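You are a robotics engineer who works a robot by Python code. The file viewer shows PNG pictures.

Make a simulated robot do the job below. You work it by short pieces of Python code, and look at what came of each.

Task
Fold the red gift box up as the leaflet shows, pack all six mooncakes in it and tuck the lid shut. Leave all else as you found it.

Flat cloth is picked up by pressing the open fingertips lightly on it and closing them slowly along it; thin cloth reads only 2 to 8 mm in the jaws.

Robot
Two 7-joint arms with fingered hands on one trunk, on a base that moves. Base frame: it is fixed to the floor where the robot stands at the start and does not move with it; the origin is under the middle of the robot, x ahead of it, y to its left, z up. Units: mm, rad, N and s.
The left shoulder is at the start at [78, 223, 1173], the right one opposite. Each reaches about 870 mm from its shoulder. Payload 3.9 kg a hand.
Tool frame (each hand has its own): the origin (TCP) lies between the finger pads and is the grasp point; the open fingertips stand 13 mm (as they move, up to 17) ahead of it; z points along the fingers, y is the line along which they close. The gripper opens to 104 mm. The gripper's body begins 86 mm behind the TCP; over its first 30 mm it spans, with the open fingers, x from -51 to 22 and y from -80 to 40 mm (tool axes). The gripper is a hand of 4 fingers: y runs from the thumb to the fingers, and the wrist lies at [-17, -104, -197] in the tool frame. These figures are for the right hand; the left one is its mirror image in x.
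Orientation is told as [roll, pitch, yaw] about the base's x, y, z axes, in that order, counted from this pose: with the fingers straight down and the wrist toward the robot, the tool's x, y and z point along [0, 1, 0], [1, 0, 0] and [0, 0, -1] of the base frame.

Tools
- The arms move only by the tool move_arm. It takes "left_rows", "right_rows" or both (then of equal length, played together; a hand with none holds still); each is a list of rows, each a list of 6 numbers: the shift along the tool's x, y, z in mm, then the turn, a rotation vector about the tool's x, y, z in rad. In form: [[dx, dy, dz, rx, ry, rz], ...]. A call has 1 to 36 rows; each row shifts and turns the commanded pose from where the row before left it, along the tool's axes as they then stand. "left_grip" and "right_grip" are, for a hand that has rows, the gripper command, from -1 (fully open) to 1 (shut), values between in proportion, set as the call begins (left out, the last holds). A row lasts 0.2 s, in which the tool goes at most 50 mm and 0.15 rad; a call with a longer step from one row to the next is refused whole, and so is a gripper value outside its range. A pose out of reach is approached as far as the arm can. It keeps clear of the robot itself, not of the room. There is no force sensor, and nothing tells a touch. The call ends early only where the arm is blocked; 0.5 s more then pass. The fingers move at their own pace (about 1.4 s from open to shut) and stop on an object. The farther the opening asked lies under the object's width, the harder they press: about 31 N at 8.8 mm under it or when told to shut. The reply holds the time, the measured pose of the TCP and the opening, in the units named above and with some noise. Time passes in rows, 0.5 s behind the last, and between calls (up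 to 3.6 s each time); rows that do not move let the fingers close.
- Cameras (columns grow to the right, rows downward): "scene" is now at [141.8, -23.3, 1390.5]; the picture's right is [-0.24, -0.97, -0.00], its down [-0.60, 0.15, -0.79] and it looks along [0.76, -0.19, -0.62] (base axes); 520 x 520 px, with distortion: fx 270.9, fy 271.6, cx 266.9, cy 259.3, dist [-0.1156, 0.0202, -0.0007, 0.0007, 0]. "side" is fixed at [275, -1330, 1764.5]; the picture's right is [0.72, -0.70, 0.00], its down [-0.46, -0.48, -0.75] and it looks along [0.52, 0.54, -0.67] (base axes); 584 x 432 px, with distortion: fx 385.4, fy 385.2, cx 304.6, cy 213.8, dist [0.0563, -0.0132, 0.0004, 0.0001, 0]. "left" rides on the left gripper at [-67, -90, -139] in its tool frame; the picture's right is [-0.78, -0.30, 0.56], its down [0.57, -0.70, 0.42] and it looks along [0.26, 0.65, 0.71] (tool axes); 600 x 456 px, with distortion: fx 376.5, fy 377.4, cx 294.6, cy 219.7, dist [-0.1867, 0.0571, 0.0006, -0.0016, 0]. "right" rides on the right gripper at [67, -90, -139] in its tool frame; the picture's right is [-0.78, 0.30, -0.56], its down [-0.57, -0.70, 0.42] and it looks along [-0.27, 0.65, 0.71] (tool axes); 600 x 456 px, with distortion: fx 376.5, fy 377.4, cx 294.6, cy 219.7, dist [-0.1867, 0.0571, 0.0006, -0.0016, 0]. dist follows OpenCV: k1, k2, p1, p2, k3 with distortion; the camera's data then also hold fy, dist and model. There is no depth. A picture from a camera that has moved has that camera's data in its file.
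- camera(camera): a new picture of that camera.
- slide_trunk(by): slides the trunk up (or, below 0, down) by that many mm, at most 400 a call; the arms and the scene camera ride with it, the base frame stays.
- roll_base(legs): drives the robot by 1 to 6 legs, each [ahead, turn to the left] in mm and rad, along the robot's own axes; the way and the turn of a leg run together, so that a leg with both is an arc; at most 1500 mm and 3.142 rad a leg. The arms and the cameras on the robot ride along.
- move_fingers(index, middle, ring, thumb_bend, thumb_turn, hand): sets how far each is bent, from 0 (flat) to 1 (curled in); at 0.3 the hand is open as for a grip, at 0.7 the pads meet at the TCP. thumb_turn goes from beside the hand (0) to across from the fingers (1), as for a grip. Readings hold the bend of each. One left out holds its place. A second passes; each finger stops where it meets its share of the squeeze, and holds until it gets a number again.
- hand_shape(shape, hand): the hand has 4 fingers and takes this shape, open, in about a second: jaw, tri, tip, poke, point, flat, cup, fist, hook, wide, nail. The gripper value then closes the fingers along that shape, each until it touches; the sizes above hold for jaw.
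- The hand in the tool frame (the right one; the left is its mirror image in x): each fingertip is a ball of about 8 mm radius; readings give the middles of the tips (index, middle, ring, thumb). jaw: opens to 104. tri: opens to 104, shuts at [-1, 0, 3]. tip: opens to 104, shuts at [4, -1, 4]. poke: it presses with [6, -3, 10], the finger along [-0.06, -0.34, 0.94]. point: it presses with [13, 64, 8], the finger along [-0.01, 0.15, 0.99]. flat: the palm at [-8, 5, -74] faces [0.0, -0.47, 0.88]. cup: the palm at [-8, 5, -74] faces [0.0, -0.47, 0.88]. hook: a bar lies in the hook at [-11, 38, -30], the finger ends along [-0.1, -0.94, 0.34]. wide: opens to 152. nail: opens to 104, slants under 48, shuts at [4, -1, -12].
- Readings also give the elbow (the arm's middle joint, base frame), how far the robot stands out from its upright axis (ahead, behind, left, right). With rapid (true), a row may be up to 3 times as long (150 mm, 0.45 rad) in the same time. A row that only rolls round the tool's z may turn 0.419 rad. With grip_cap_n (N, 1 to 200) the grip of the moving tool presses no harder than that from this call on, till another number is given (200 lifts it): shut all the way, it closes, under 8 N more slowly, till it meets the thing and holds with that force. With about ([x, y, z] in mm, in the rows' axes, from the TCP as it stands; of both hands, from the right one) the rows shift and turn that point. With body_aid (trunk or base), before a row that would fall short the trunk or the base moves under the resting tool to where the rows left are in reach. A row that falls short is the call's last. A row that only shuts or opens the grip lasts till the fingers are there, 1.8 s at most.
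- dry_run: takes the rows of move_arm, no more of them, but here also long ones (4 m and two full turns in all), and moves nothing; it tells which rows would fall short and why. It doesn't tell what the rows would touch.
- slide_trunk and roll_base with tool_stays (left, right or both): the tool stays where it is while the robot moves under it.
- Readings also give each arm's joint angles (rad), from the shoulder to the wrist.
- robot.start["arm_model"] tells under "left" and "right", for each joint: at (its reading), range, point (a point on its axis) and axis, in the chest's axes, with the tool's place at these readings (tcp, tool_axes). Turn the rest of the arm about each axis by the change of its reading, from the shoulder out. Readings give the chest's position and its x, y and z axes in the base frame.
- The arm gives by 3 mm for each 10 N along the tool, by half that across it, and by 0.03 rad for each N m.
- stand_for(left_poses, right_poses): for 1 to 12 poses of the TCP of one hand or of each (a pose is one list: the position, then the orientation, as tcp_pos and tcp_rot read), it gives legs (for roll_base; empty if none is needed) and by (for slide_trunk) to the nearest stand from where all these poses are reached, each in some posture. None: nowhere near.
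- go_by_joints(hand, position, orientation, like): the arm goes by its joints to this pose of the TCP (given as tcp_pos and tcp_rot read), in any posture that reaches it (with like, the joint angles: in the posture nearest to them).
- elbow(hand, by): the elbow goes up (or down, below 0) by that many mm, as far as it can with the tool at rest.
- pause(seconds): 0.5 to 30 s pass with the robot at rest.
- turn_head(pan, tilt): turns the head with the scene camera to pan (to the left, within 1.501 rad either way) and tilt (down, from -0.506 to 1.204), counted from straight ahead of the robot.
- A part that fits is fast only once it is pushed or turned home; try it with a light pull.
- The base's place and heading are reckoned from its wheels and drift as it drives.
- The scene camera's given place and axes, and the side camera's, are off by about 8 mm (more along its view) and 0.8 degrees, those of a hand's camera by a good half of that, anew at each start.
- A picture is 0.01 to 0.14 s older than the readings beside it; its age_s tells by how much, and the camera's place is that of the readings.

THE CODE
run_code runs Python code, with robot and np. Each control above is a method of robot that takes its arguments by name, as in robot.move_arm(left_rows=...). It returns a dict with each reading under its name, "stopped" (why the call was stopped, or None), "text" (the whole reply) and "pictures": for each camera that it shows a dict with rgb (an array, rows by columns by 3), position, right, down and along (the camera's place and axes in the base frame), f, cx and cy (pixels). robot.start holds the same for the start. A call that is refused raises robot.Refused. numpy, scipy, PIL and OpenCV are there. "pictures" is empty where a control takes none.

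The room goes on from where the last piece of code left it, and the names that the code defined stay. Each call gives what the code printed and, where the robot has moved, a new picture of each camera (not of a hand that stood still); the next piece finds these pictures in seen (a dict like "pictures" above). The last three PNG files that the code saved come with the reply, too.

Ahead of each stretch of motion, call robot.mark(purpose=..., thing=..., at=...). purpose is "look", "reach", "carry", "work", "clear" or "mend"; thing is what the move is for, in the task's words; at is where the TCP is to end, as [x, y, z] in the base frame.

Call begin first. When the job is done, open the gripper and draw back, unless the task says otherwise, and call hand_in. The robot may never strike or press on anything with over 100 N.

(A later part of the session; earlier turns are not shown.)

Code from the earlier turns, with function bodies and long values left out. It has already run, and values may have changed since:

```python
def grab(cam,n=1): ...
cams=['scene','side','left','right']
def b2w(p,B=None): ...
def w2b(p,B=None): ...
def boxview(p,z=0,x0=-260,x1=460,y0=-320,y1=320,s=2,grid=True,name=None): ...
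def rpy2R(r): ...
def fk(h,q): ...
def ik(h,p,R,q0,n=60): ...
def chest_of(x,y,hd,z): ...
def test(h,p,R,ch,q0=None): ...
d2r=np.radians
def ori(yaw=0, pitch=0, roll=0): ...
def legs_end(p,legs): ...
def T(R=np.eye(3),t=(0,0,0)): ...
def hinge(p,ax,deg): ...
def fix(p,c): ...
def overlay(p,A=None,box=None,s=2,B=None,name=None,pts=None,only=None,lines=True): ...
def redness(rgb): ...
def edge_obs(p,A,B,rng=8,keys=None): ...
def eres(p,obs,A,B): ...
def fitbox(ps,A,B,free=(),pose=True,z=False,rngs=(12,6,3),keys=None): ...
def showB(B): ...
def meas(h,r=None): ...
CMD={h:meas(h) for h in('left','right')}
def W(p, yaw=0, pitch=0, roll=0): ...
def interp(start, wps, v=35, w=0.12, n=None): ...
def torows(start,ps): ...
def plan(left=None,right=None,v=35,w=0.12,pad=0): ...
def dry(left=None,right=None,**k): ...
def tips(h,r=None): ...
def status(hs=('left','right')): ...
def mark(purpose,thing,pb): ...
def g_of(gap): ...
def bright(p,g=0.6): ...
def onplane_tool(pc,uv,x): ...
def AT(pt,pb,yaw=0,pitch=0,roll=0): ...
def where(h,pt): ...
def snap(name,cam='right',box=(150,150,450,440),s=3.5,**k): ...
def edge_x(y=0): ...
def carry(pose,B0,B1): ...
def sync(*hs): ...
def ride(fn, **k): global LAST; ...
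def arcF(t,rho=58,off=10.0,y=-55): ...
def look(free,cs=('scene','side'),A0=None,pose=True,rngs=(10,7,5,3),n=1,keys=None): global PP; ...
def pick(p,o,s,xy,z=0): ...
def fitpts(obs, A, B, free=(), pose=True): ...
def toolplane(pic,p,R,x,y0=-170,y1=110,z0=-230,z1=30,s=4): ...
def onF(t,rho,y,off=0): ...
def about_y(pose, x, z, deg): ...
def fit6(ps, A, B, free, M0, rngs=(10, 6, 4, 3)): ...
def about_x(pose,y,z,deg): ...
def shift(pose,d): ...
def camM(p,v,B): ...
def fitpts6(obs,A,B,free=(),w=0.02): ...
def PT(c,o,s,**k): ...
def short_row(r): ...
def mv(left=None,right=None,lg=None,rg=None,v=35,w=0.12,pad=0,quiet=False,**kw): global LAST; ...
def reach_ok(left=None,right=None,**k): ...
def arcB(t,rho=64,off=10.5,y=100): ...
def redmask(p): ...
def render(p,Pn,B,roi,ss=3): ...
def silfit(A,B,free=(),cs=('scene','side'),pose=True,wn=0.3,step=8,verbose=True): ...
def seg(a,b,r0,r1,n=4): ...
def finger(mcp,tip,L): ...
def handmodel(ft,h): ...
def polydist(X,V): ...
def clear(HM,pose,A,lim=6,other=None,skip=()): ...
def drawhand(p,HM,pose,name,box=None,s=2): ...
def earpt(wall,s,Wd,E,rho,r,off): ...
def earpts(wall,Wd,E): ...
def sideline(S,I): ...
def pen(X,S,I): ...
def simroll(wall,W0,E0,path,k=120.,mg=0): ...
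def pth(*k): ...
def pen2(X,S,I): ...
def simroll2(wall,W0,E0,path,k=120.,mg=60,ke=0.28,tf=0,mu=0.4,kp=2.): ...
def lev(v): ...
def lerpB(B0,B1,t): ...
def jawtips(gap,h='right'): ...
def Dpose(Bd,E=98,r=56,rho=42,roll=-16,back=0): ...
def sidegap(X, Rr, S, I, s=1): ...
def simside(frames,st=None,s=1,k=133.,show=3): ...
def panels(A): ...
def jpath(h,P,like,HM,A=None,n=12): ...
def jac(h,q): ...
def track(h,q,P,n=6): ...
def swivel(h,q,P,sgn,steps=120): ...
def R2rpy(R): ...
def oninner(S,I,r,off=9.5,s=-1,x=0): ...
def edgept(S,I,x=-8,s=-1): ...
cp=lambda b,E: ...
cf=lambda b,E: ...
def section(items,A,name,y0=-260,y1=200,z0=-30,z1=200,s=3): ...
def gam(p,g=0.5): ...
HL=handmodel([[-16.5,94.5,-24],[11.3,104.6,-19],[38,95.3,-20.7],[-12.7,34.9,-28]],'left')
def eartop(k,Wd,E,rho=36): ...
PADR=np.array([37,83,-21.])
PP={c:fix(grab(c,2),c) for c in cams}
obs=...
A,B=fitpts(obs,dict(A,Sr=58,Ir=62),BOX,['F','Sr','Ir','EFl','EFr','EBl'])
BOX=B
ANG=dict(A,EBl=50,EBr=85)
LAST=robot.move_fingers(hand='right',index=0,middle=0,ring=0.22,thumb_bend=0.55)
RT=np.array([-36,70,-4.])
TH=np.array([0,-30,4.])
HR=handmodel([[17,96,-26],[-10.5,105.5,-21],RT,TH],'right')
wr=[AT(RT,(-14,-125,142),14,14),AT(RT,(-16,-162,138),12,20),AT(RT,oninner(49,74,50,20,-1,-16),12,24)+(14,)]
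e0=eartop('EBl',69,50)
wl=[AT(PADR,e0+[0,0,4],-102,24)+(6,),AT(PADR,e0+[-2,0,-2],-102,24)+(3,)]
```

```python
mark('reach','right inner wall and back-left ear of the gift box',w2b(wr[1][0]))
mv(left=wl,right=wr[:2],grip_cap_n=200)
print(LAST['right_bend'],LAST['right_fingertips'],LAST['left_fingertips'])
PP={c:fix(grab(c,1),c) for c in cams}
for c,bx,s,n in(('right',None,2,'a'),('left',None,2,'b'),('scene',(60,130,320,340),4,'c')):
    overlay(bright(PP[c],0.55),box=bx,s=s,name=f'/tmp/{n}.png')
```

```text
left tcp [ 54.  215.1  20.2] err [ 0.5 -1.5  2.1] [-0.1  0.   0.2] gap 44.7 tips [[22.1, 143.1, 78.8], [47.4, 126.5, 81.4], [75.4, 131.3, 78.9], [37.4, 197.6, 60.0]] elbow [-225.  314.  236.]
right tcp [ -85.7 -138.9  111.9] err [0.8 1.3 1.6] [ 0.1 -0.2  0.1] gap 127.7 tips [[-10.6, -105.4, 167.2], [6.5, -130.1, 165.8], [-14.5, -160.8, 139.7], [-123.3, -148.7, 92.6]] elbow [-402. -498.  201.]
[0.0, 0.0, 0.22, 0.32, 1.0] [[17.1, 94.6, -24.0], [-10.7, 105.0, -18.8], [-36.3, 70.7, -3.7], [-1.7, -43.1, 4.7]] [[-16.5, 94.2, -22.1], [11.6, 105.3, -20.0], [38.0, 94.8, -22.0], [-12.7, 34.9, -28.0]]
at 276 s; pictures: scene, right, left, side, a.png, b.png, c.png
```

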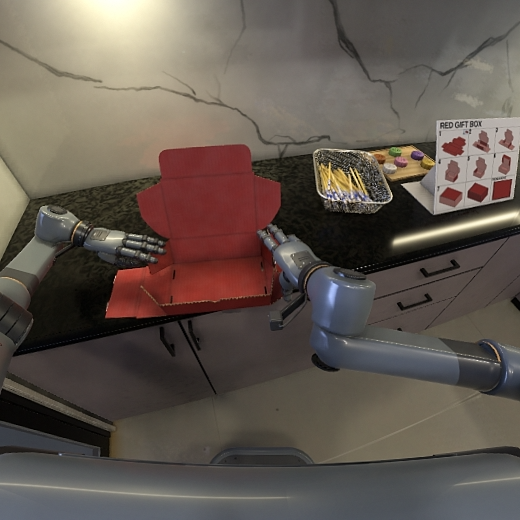

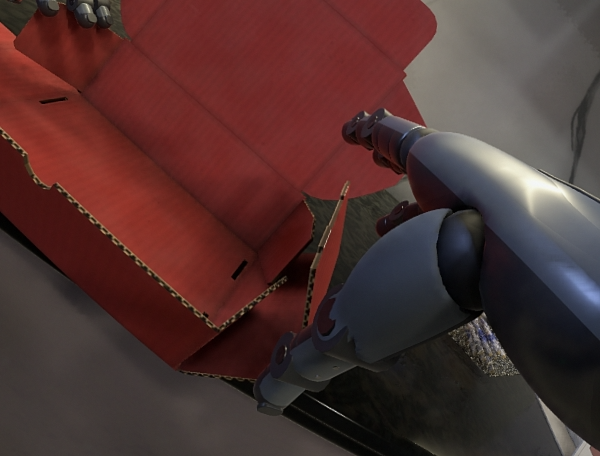

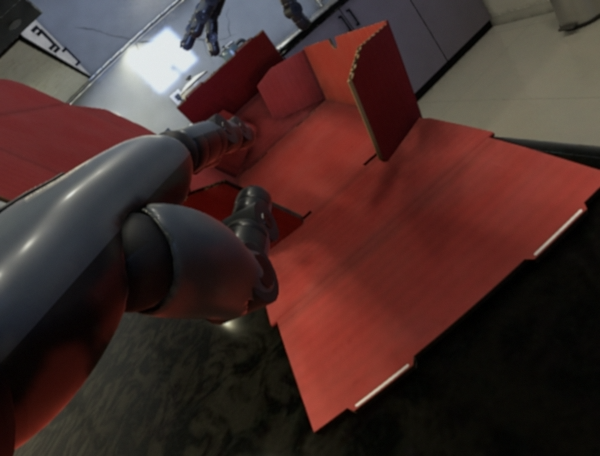

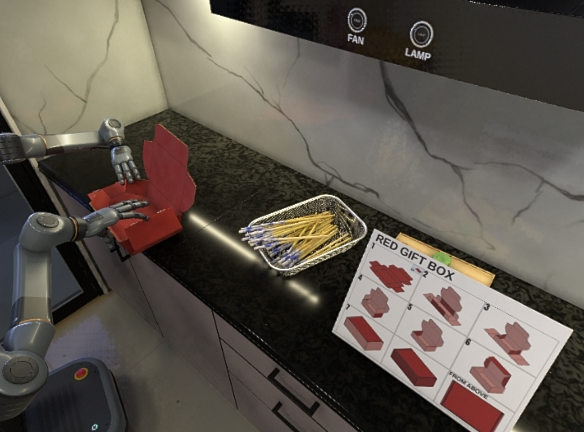

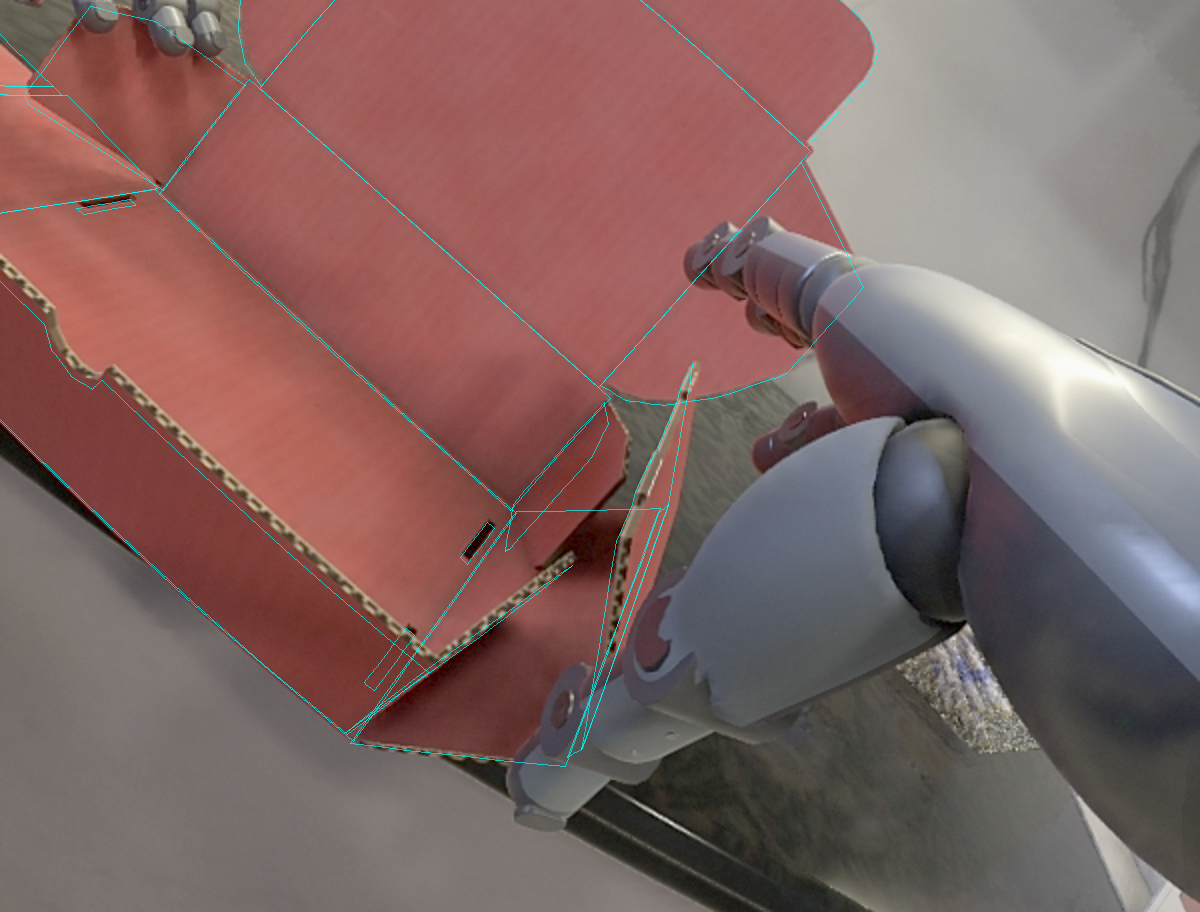

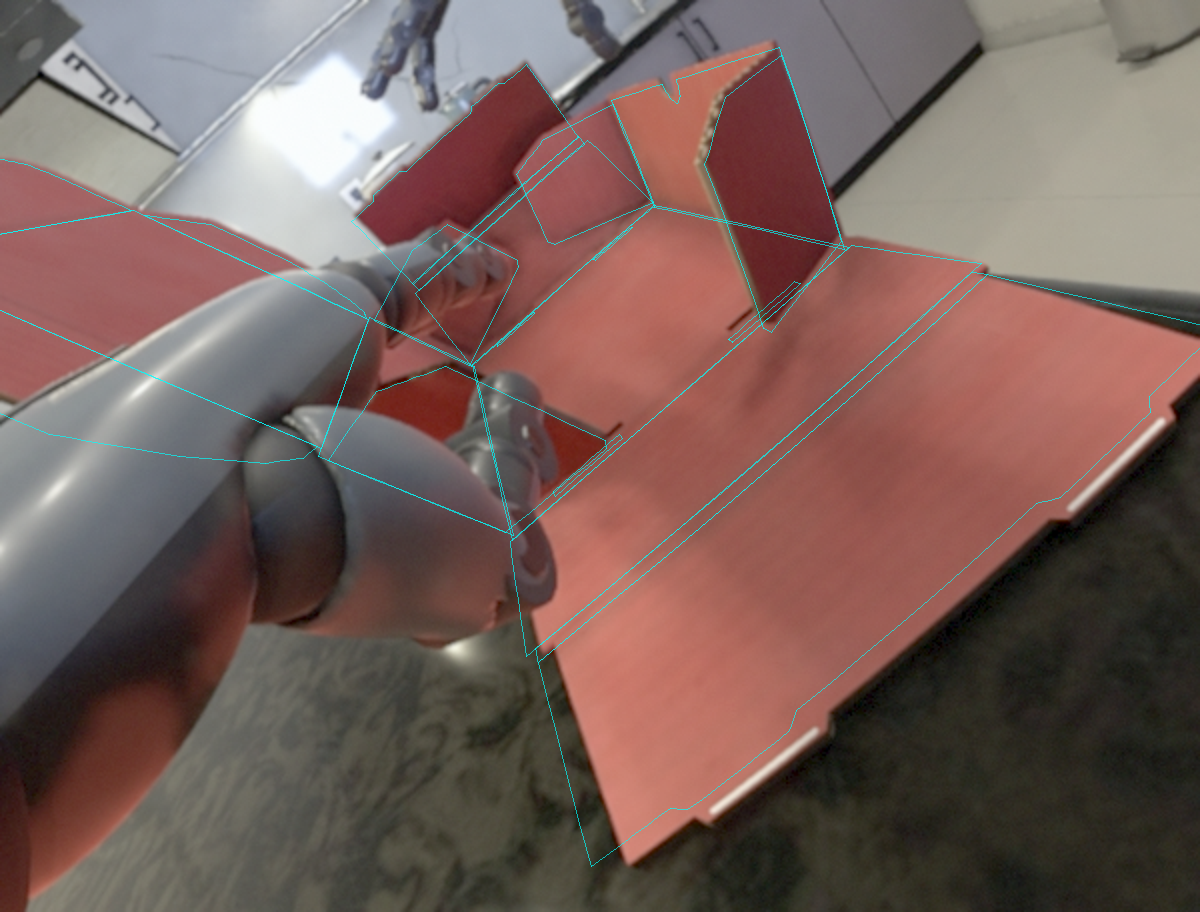

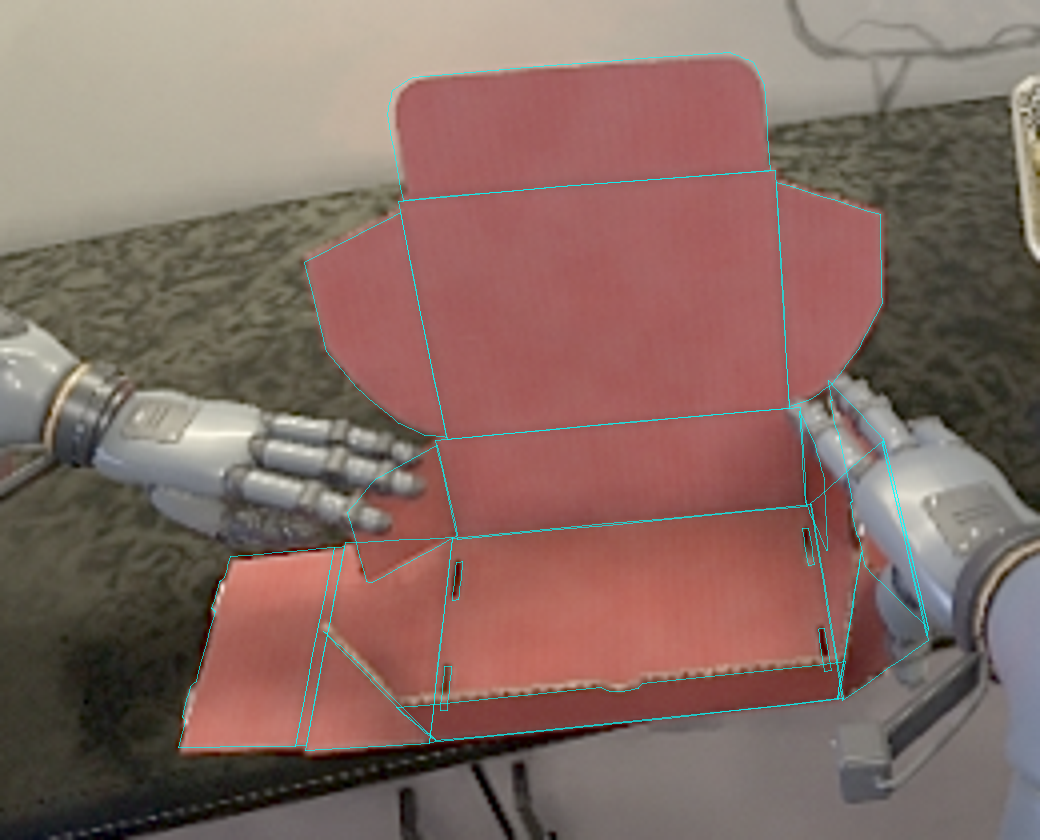

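```python
ANG=dict(ANG,EBr=73,F=75)
RT=np.array([-36.3,70.7,-3.7]); TH=np.array([-1.7,-43.1,4.7])
HR=handmodel(LAST['right_fingertips'],'right')
st=[(49,74,17,12,22),(49,74,9.5,12,22),(56,76,9.5,11,22),(63,78,9.5,10,22),(70,80,9.5,8,20)]
wr=[AT(RT,oninner(S,I,50,o,-1,-5),yw,p)+(12 if i==0 else 8,) for i,(S,I,o,yw,p) in enumerate(st)]
for P,(S,I,o,yw,p) in zip(wr,st): print(w2b(P[0]+np.array([RT,TH])@P[1].T).round().tolist(),clear(HR,P,dict(ANG,Sr=S,Ir=I),lim=8))
path=[(69,50,5),(75,56,6),(81,63,6),(86,70,6),(91,76,7)]
wl2=[AT(PADR,eartop('EBl',Wd,E)-[0,0,d+2],-102+(Wd-69)*0.3,24)+(5,) for Wd,E,d in path]
for P,(Wd,E,d) in zip(wl2,path): print(w2b(P[0]+P[1]@PADR).round(),clear(HL,P,dict(ANG,B=Wd,EBl=E),lim=6))
nR=len(interp(CMD['right'],wr)); print(nR, reach_ok(left=wl2,right=wr))
```

```text
[[-5.0, -159.0, 112.0], [-112.0, -147.0, 62.0]] 
[[-5.0, -153.0, 108.0], [-112.0, -141.0, 58.0]] ringtip/Ir 1
[[-5.0, -138.0, 110.0], [-112.0, -124.0, 59.0]] ringtip/Ir 1, thumbtip/EFr 8
[[-5.0, -123.0, 110.0], [-112.0, -107.0, 59.0]] ringtip/Ir 1, thumbtip/F 8
[[-5.0, -108.0, 107.0], [-113.0, -88.0, 61.0]] ringtip/Ir 1
[ 78. 143.  66.] ringtip/EBl -6, ring/EBl -5, middle/EBl 5
[ 68. 140.  65.] ringtip/EBl -6, ring/EBl -5, middle/EBl 5
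[ 58. 136.  64.] ringtip/EBl -6, ring/EBl -5
[ 50. 132.  62.] ringtip/EBl -6, ring/EBl -5
[ 43. 128.  58.] ring/EBl -6, ringtip/EBl -6
13 True
at 276 s; pictures: scene, side
```

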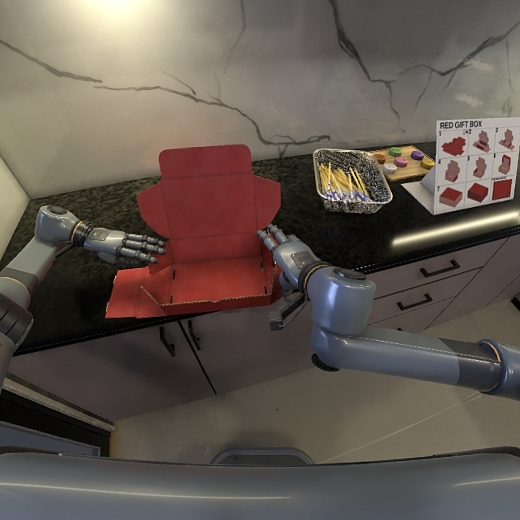

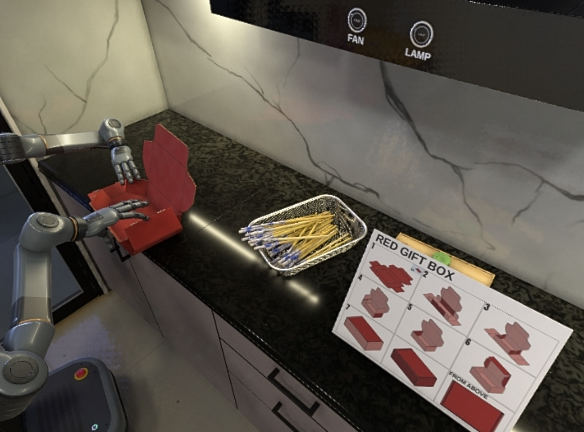

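```python
mark('work','right side wall and back wall of the gift box',w2b(wr[-1][0]))
mv(left=[wl2[0][:2]+(2,),wl2[1][:2]+(1.5,)],right=wr)
print(LAST['right_fingertips'],LAST['left_fingertips'])
PP={c:fix(grab(c,1),c) for c in cams}
A1=dict(ANG,Sr=70,Ir=80,B=75,EBl=56,EFr=81,EBr=81)
for c,bx,s,n in(('right',None,2,'a'),('left',None,2,'b'),('scene',(60,130,320,340),4,'c')):
    overlay(bright(PP[c],0.55),A1,box=bx,s=s,name=f'/tmp/{n}.png')
```

```text
left tcp [ 42.3 210.4  15.3] err [-1.1 -2.3  3.2] [-0.7 -0.3 -0.3] gap 44.7 tips [[11.8, 138.4, 74.5], [37.4, 122.5, 77.5], [64.8, 127.5, 73.6], [25.9, 193.1, 55.2]] elbow [-241.  329.  227.]
right tcp [-75.9 -82.3  81.6] err [-1.4 -1.1  1.9] [0.2 0.  0.4] gap 129.2 tips [[1.4, -53.8, 136.6], [16.9, -79.7, 135.1], [-7.2, -108.5, 106.2], [-116.2, -89.3, 61.5]] elbow [-369. -434.  156.]
[[17.1, 94.6, -24.0], [-10.7, 105.0, -18.8], [-35.8, 68.8, -1.3], [-1.1, -45.2, 4.9]] [[-16.5, 94.2, -22.1], [11.6, 105.3, -20.0], [37.6, 94.6, -20.4], [-12.7, 34.9, -28.0]]
at 280 s; pictures: scene, right, left, side, a.png, b.png, c.png
```

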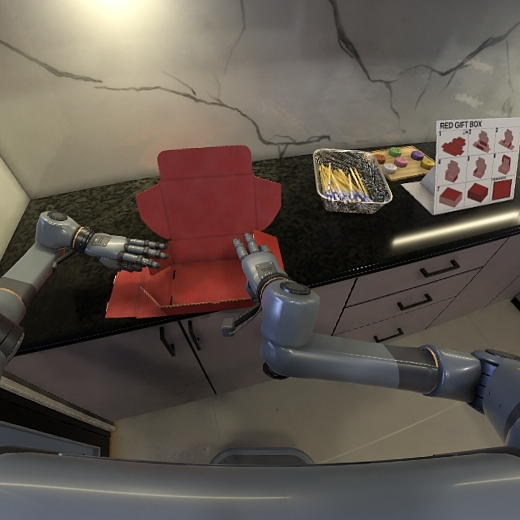

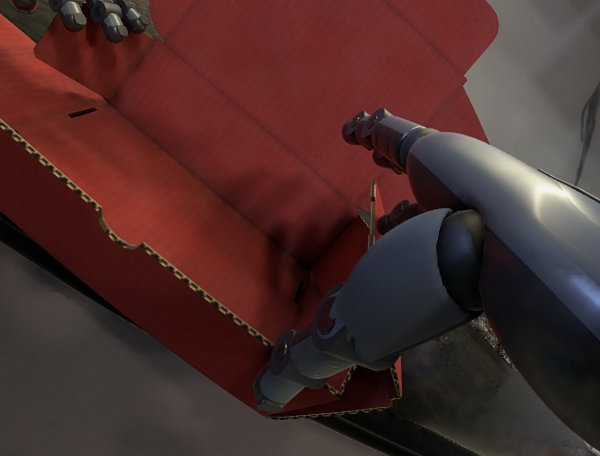

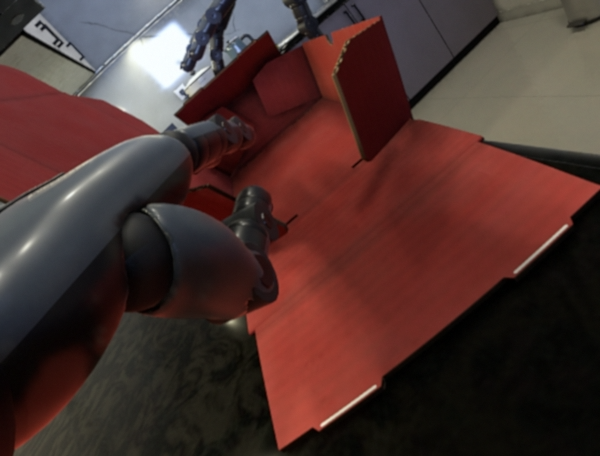

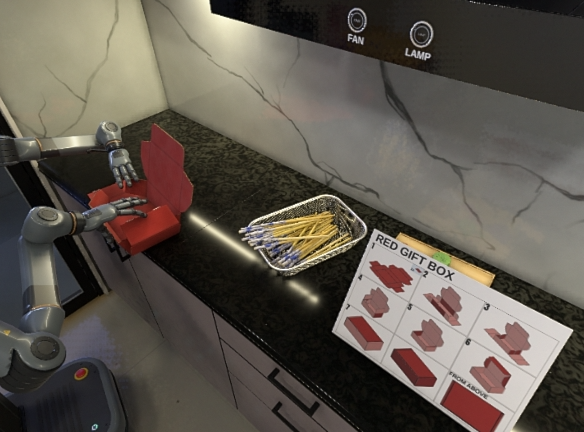

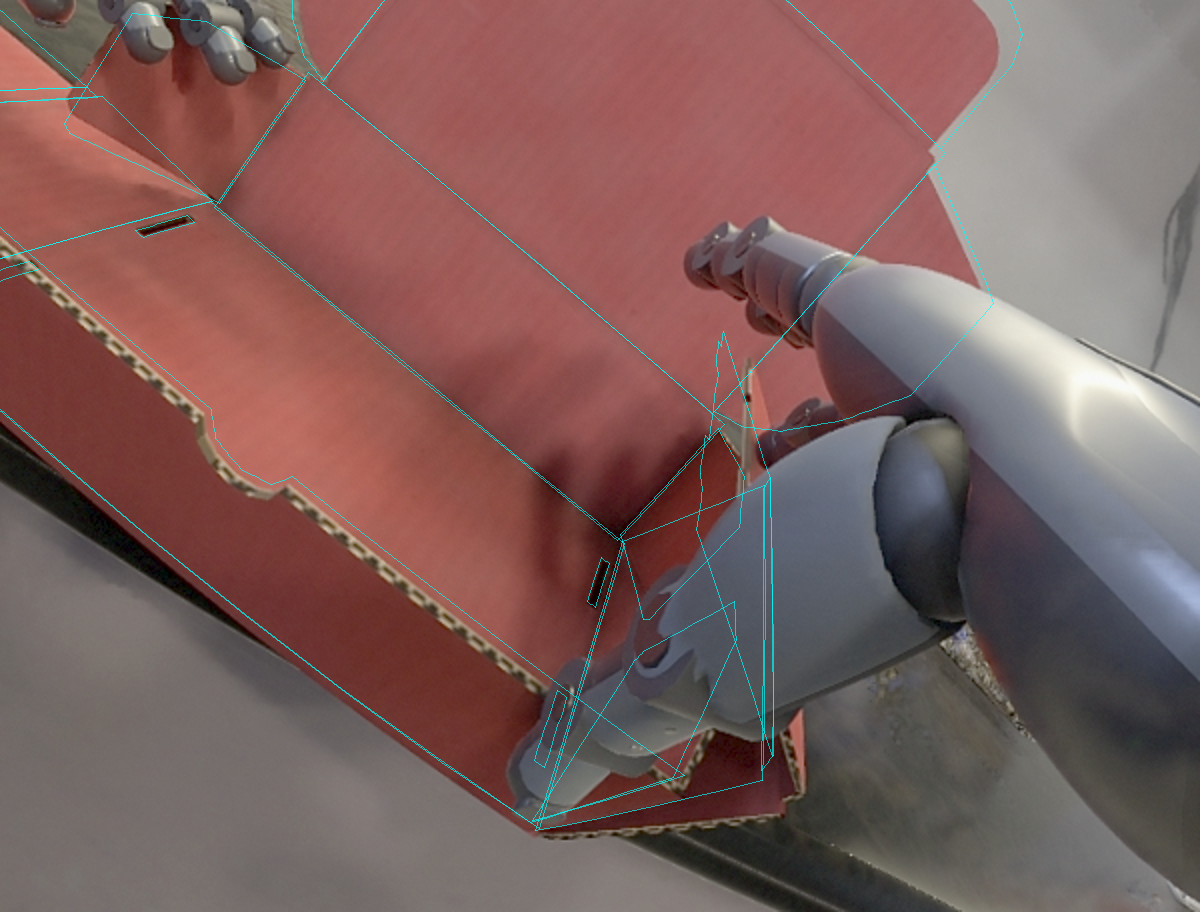

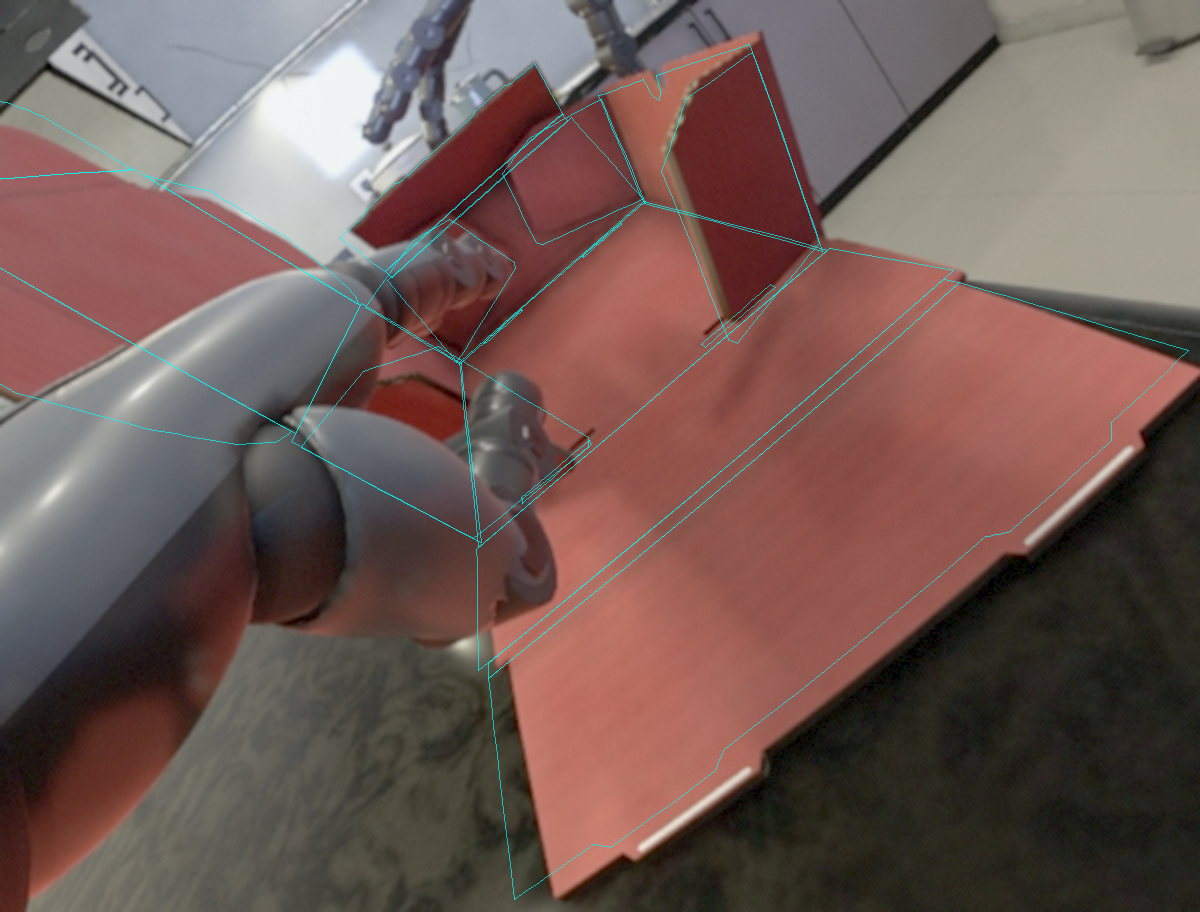

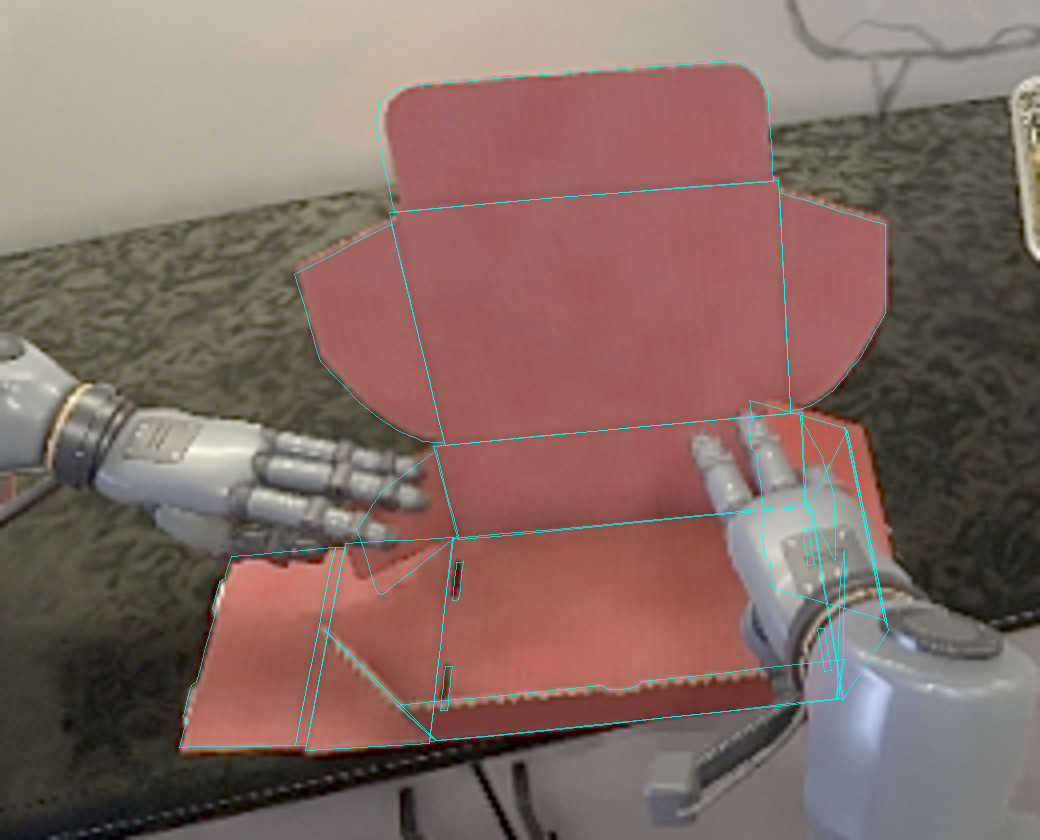

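```python
obs=PT('left',(0,0),2,Ir_1=(535,63),Ir_10=(348,228),F_2=(760,33),EFl_3=(668,150),EBl_4=(410,377))+PT('right',(0,0),2,Sr_0=(540,830),Sr_1=(785,815),Ir_10=(749,358),EBl_2=(68,92),floor_2=(215,201),F_8=(680,790))+PT('scene',(60,130),4,Ir_10=(762,400),EBl_2=(355,570))
A,B=fitpts(obs,dict(ANG,Sr=62,Ir=88,B=75),BOX,['F','Sr','Ir','EFl','EBl'])
status()
```

```text
{'F': 73.4, 'B': 75.0, 'L': 0.0, 'EBl': 50.4, 'EBr': 73.0, 'EFl': 50.6, 'EFr': 73.6, 'TR': 0.0, 'Sl': 4.0, 'Il': 0.0, 'Sr': 60.1, 'Ir': 85.0} ([551.0, -250.2, 862.0], -1.63) res 19.4
left tcp [ 42.3 210.4  15.3] err [-1.1 -2.3  3.2] [-0.7 -0.3 -0.3] gap 44.7 tips [[11.8, 138.4, 74.5], [37.4, 122.5, 77.5], [64.8, 127.5, 73.6], [25.9, 193.1, 55.2]] elbow [-241.  329.  227.]
right tcp [-75.9 -82.3  81.6] err [-1.4 -1.1  1.9] [0.2 0.  0.4] gap 129.2 tips [[1.4, -53.8, 136.6], [16.9, -79.7, 135.1], [-7.2, -108.5, 106.2], [-116.2, -89.3, 61.5]] elbow [-369. -434.  156.]
at 280 s; pictures: none, as the robot has not moved
```

```python
ANG=dict(ANG,F=73,B=75,Sr=61,Ir=86,EBl=47,EFl=48,EFr=79,EBr=79)
def onouter(S,s_,off=9.5,side=-1,x=0):
    a=d2r(S); return np.array([x,side*(124+s_*np.cos(a)+off*np.sin(a)),-0.8+s_*np.sin(a)-off*np.cos(a)])
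FT=np.array([[17.1,94.6,-24.0],[-10.7,105.0,-18.8],[-36,69.5,-2.5],[-1.4,-44,4.8]]); RT=FT[2]; HR=handmodel(FT,'right')
wr=[AT(RT,(-5,-140,116),6,18,8)+(16,),AT(RT,(-4,-172,100),2,14,20)+(20,),AT(RT,(-2,-190,62),-2,12,30)+(20,),AT(RT,onouter(49,70,13),-3,11,30)+(12,)]
stS=[(58,76,29),(68,76,27),(78,77,25),(85,78,23)]
wr2=[AT(RT,onouter(S,66,10),-4,10,ro)+(8,) for S,I,ro in stS]
ch=(np.array(LAST['chest position']),np.array(LAST['chest axes']).T); q=np.array(LAST['right_joint angles'])
for P,(S,I) in zip(wr+wr2,[(53,78),(49,74),(49,74),(49,74)]+[s[:2] for s in stS]):
    q,e=track('right',q,P,12); print(q.round(1),w2b(P[0]+FT@P[1].T).round().tolist(),clear(HR,P,dict(ANG,Sr=S,Ir=I),lim=5))
print(reach_ok(right=wr+wr2))
section([(HR,wr[-1],'blue')],dict(ANG,Sr=49,Ir=74),'/tmp/a.png',y0=-280,y1=0,s=3)
section([(HR,wr2[-1],'blue')],dict(ANG,Sr=85,Ir=78),'/tmp/b.png',y0=-280,y1=0,s=3)
```

```text
[ 0.4  0.8 -1.   2.3 -0.1 -1.2  1.3] [[5.0, -89.0, 151.0], [20.0, -114.0, 146.0], [-5.0, -140.0, 116.0], [-115.0, -116.0, 79.0]] ringtip/Ir 5
[ 0.3  0.9 -0.9  2.4  0.1 -1.   1.3] [[10.0, -129.0, 143.0], [24.0, -153.0, 132.0], [-4.0, -172.0, 100.0], [-116.0, -141.0, 77.0]] 
[ 0.2  0.9 -0.8  2.3  0.1 -0.8  1.4] [[14.0, -155.0, 111.0], [28.0, -177.0, 96.0], [-2.0, -190.0, 62.0], [-114.0, -152.0, 49.0]] indextip/Ir 5
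[ 0.2  0.9 -0.9  2.2  0.1 -0.8  1.4] [[18.0, -145.0, 93.0], [30.0, -168.0, 77.0], [0.0, -180.0, 44.0], [-112.0, -140.0, 33.0]] indextip/Ir -8, middletip/Ir -4, index/Ir -2, ringtip/Sr 3, ringtip/Rr 3
[ 0.2  0.8 -0.9  2.2  0.1 -0.9  1.4] [[19.0, -133.0, 98.0], [31.0, -155.0, 82.0], [-0.0, -167.0, 50.0], [-111.0, -126.0, 40.0]] indextip/Ir -8, middletip/Ir -3, ringtip/Rr 0, ringtip/Sr 0, ring/Sr 2, ring/Rr 2, ring/Ir 3, ringtip/Ir 3, index/Ir 4
[ 0.3  0.8 -0.9  2.2  0.1 -1.   1.4] [[20.0, -122.0, 104.0], [31.0, -145.0, 88.0], [0.0, -158.0, 57.0], [-111.0, -116.0, 46.0]] indextip/Ir -0, middletip/Ir 1, ringtip/Rr 1, ringtip/Sr 1, ring/Sr 4, ring/Rr 4, thumb/F 5, thumbtip/F 5, thumb/EFr 5, thumbtip/EFr 5
[ 0.3  0.8 -0.9  2.2  0.  -1.   1.4] [[20.0, -110.0, 107.0], [32.0, -134.0, 93.0], [0.0, -148.0, 62.0], [-110.0, -105.0, 50.0]] ringtip/Sr 2, ringtip/Rr 2, thumb/F 3, thumbtip/F 3, thumb/EFr 5, thumbtip/EFr 5
[ 0.3  0.7 -1.   2.2  0.  -1.1  1.4] [[20.0, -101.0, 108.0], [32.0, -125.0, 95.0], [0.0, -140.0, 64.0], [-110.0, -97.0, 51.0]] ringtip/Sr 2, ringtip/Rr 3, thumb/F 3, thumbtip/F 3
True
at 280 s; pictures: scene, side, a.png, b.png
```

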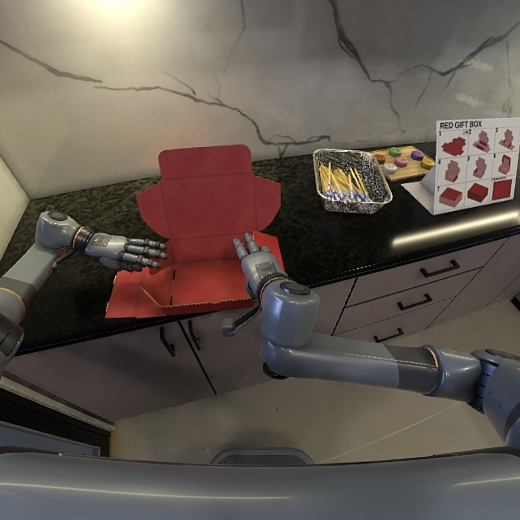

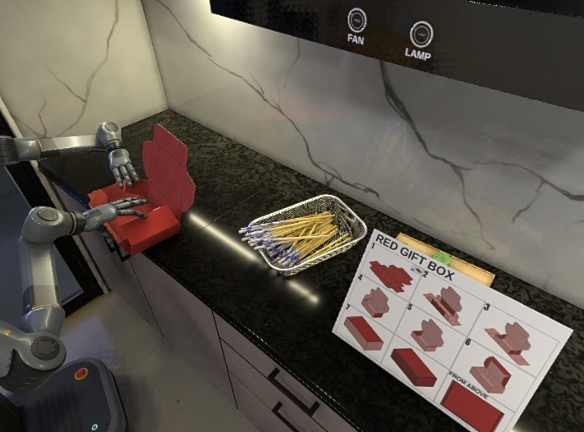

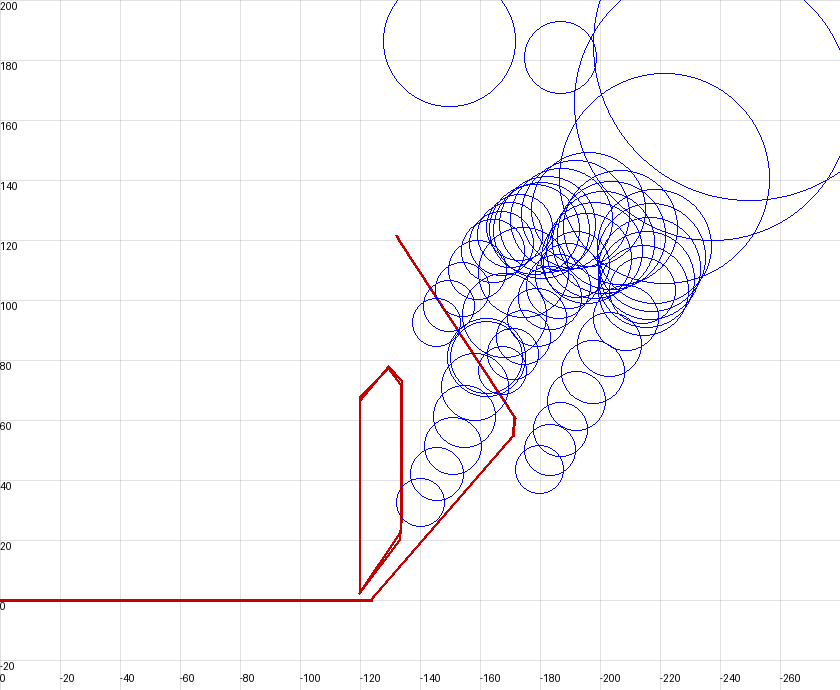

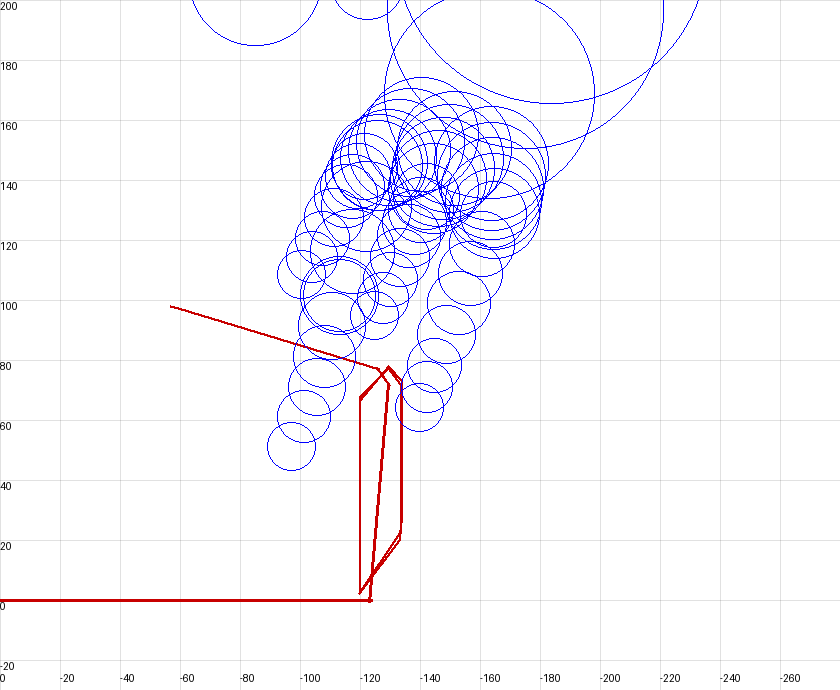

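```python
wr=[AT(RT,(-5,-140,116),6,18,8)+(18,),AT(RT,(-5,-172,100),2,14,22)+(22,),AT(RT,(-4,-190,64),-2,12,36)+(22,),AT(RT,onouter(49,70,13,-1,-4),-3,11,40)+(14,)]
stS=[(58,76,38),(68,76,32),(79,77,24)]
wr2=[AT(RT,onouter(S,66,9.5,-1,-3),-4,10,ro)+(8,) for S,I,ro in stS]
if reach_ok(right=wr+wr2):
    mark('work','right outer wall of the gift box',w2b(wr2[-1][0]))
    mv(right=wr+wr2)
# left: carry the present contact along the ear corner's arc
c=eartop('EBl',75,47,47); LC=CMD['left'][1].T@(b2w(c)-CMD['left'][0]); print(c,LC)
wl=[AT(LC,eartop('EBl',Wd,E,47)-[0,0,d],-100+(Wd-75)*0.2,p)+(4,) for Wd,E,d,p in((80,49,0,27),(86,51,0.5,30),(92,53,1.5,31))]
if reach_ok(left=wl):
    mark('work','back wall of the gift box (hold upright)',w2b(wl[-1][0]))
    mv(left=wl)
print(LAST['right_fingertips'],LAST['left_fingertips'])
PP={c:fix(grab(c,1),c) for c in cams}
A1=dict(ANG,Sr=79,Ir=77,B=90,EBl=52,EFr=86,EBr=88)
for c,bx,s,n in(('right',None,2,'a'),('left',None,2,'b'),('scene',(60,130,320,340),4,'c')):
    overlay(bright(PP[c],0.55),A1,box=bx,s=s,name=f'/tmp/{n}.png')
```

```text
right tcp [ -71.6 -107.5   63.3] err [-0.6 -0.3  1. ] [ 0.1 -0.2 -0.1] gap 129.8 tips [[16.7, -108.4, 108.7], [27.9, -132.2, 94.5], [-2.3, -147.2, 64.9], [-115.2, -104.3, 50.4]] elbow [-430. -456.  147.]
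[ 63.3 152.   73.6] [ 30.3  76.4 -33.3]
left tcp [ 14.3 199.4  -0.4] err [-0.3 -0.3  3.5] [ 0.3 -0.2 -0. ] gap 44.7 tips [[-10.4, 132.1, 66.6], [16.2, 118.3, 70.5], [43.3, 124.2, 67.0], [0.2, 185.1, 40.3]] elbow [-277.  341.  202.]
[[17.5, 96.3, -26.4], [-10.7, 105.0, -18.8], [-36.5, 71.3, -2.3], [-1.7, -45.0, 4.9]] [[-16.5, 94.2, -22.1], [11.6, 105.3, -20.0], [37.8, 95.7, -21.5], [-12.2, 34.4, -27.0]]
at 287 s; pictures: scene, right, left, side, a.png, b.png, c.png
```

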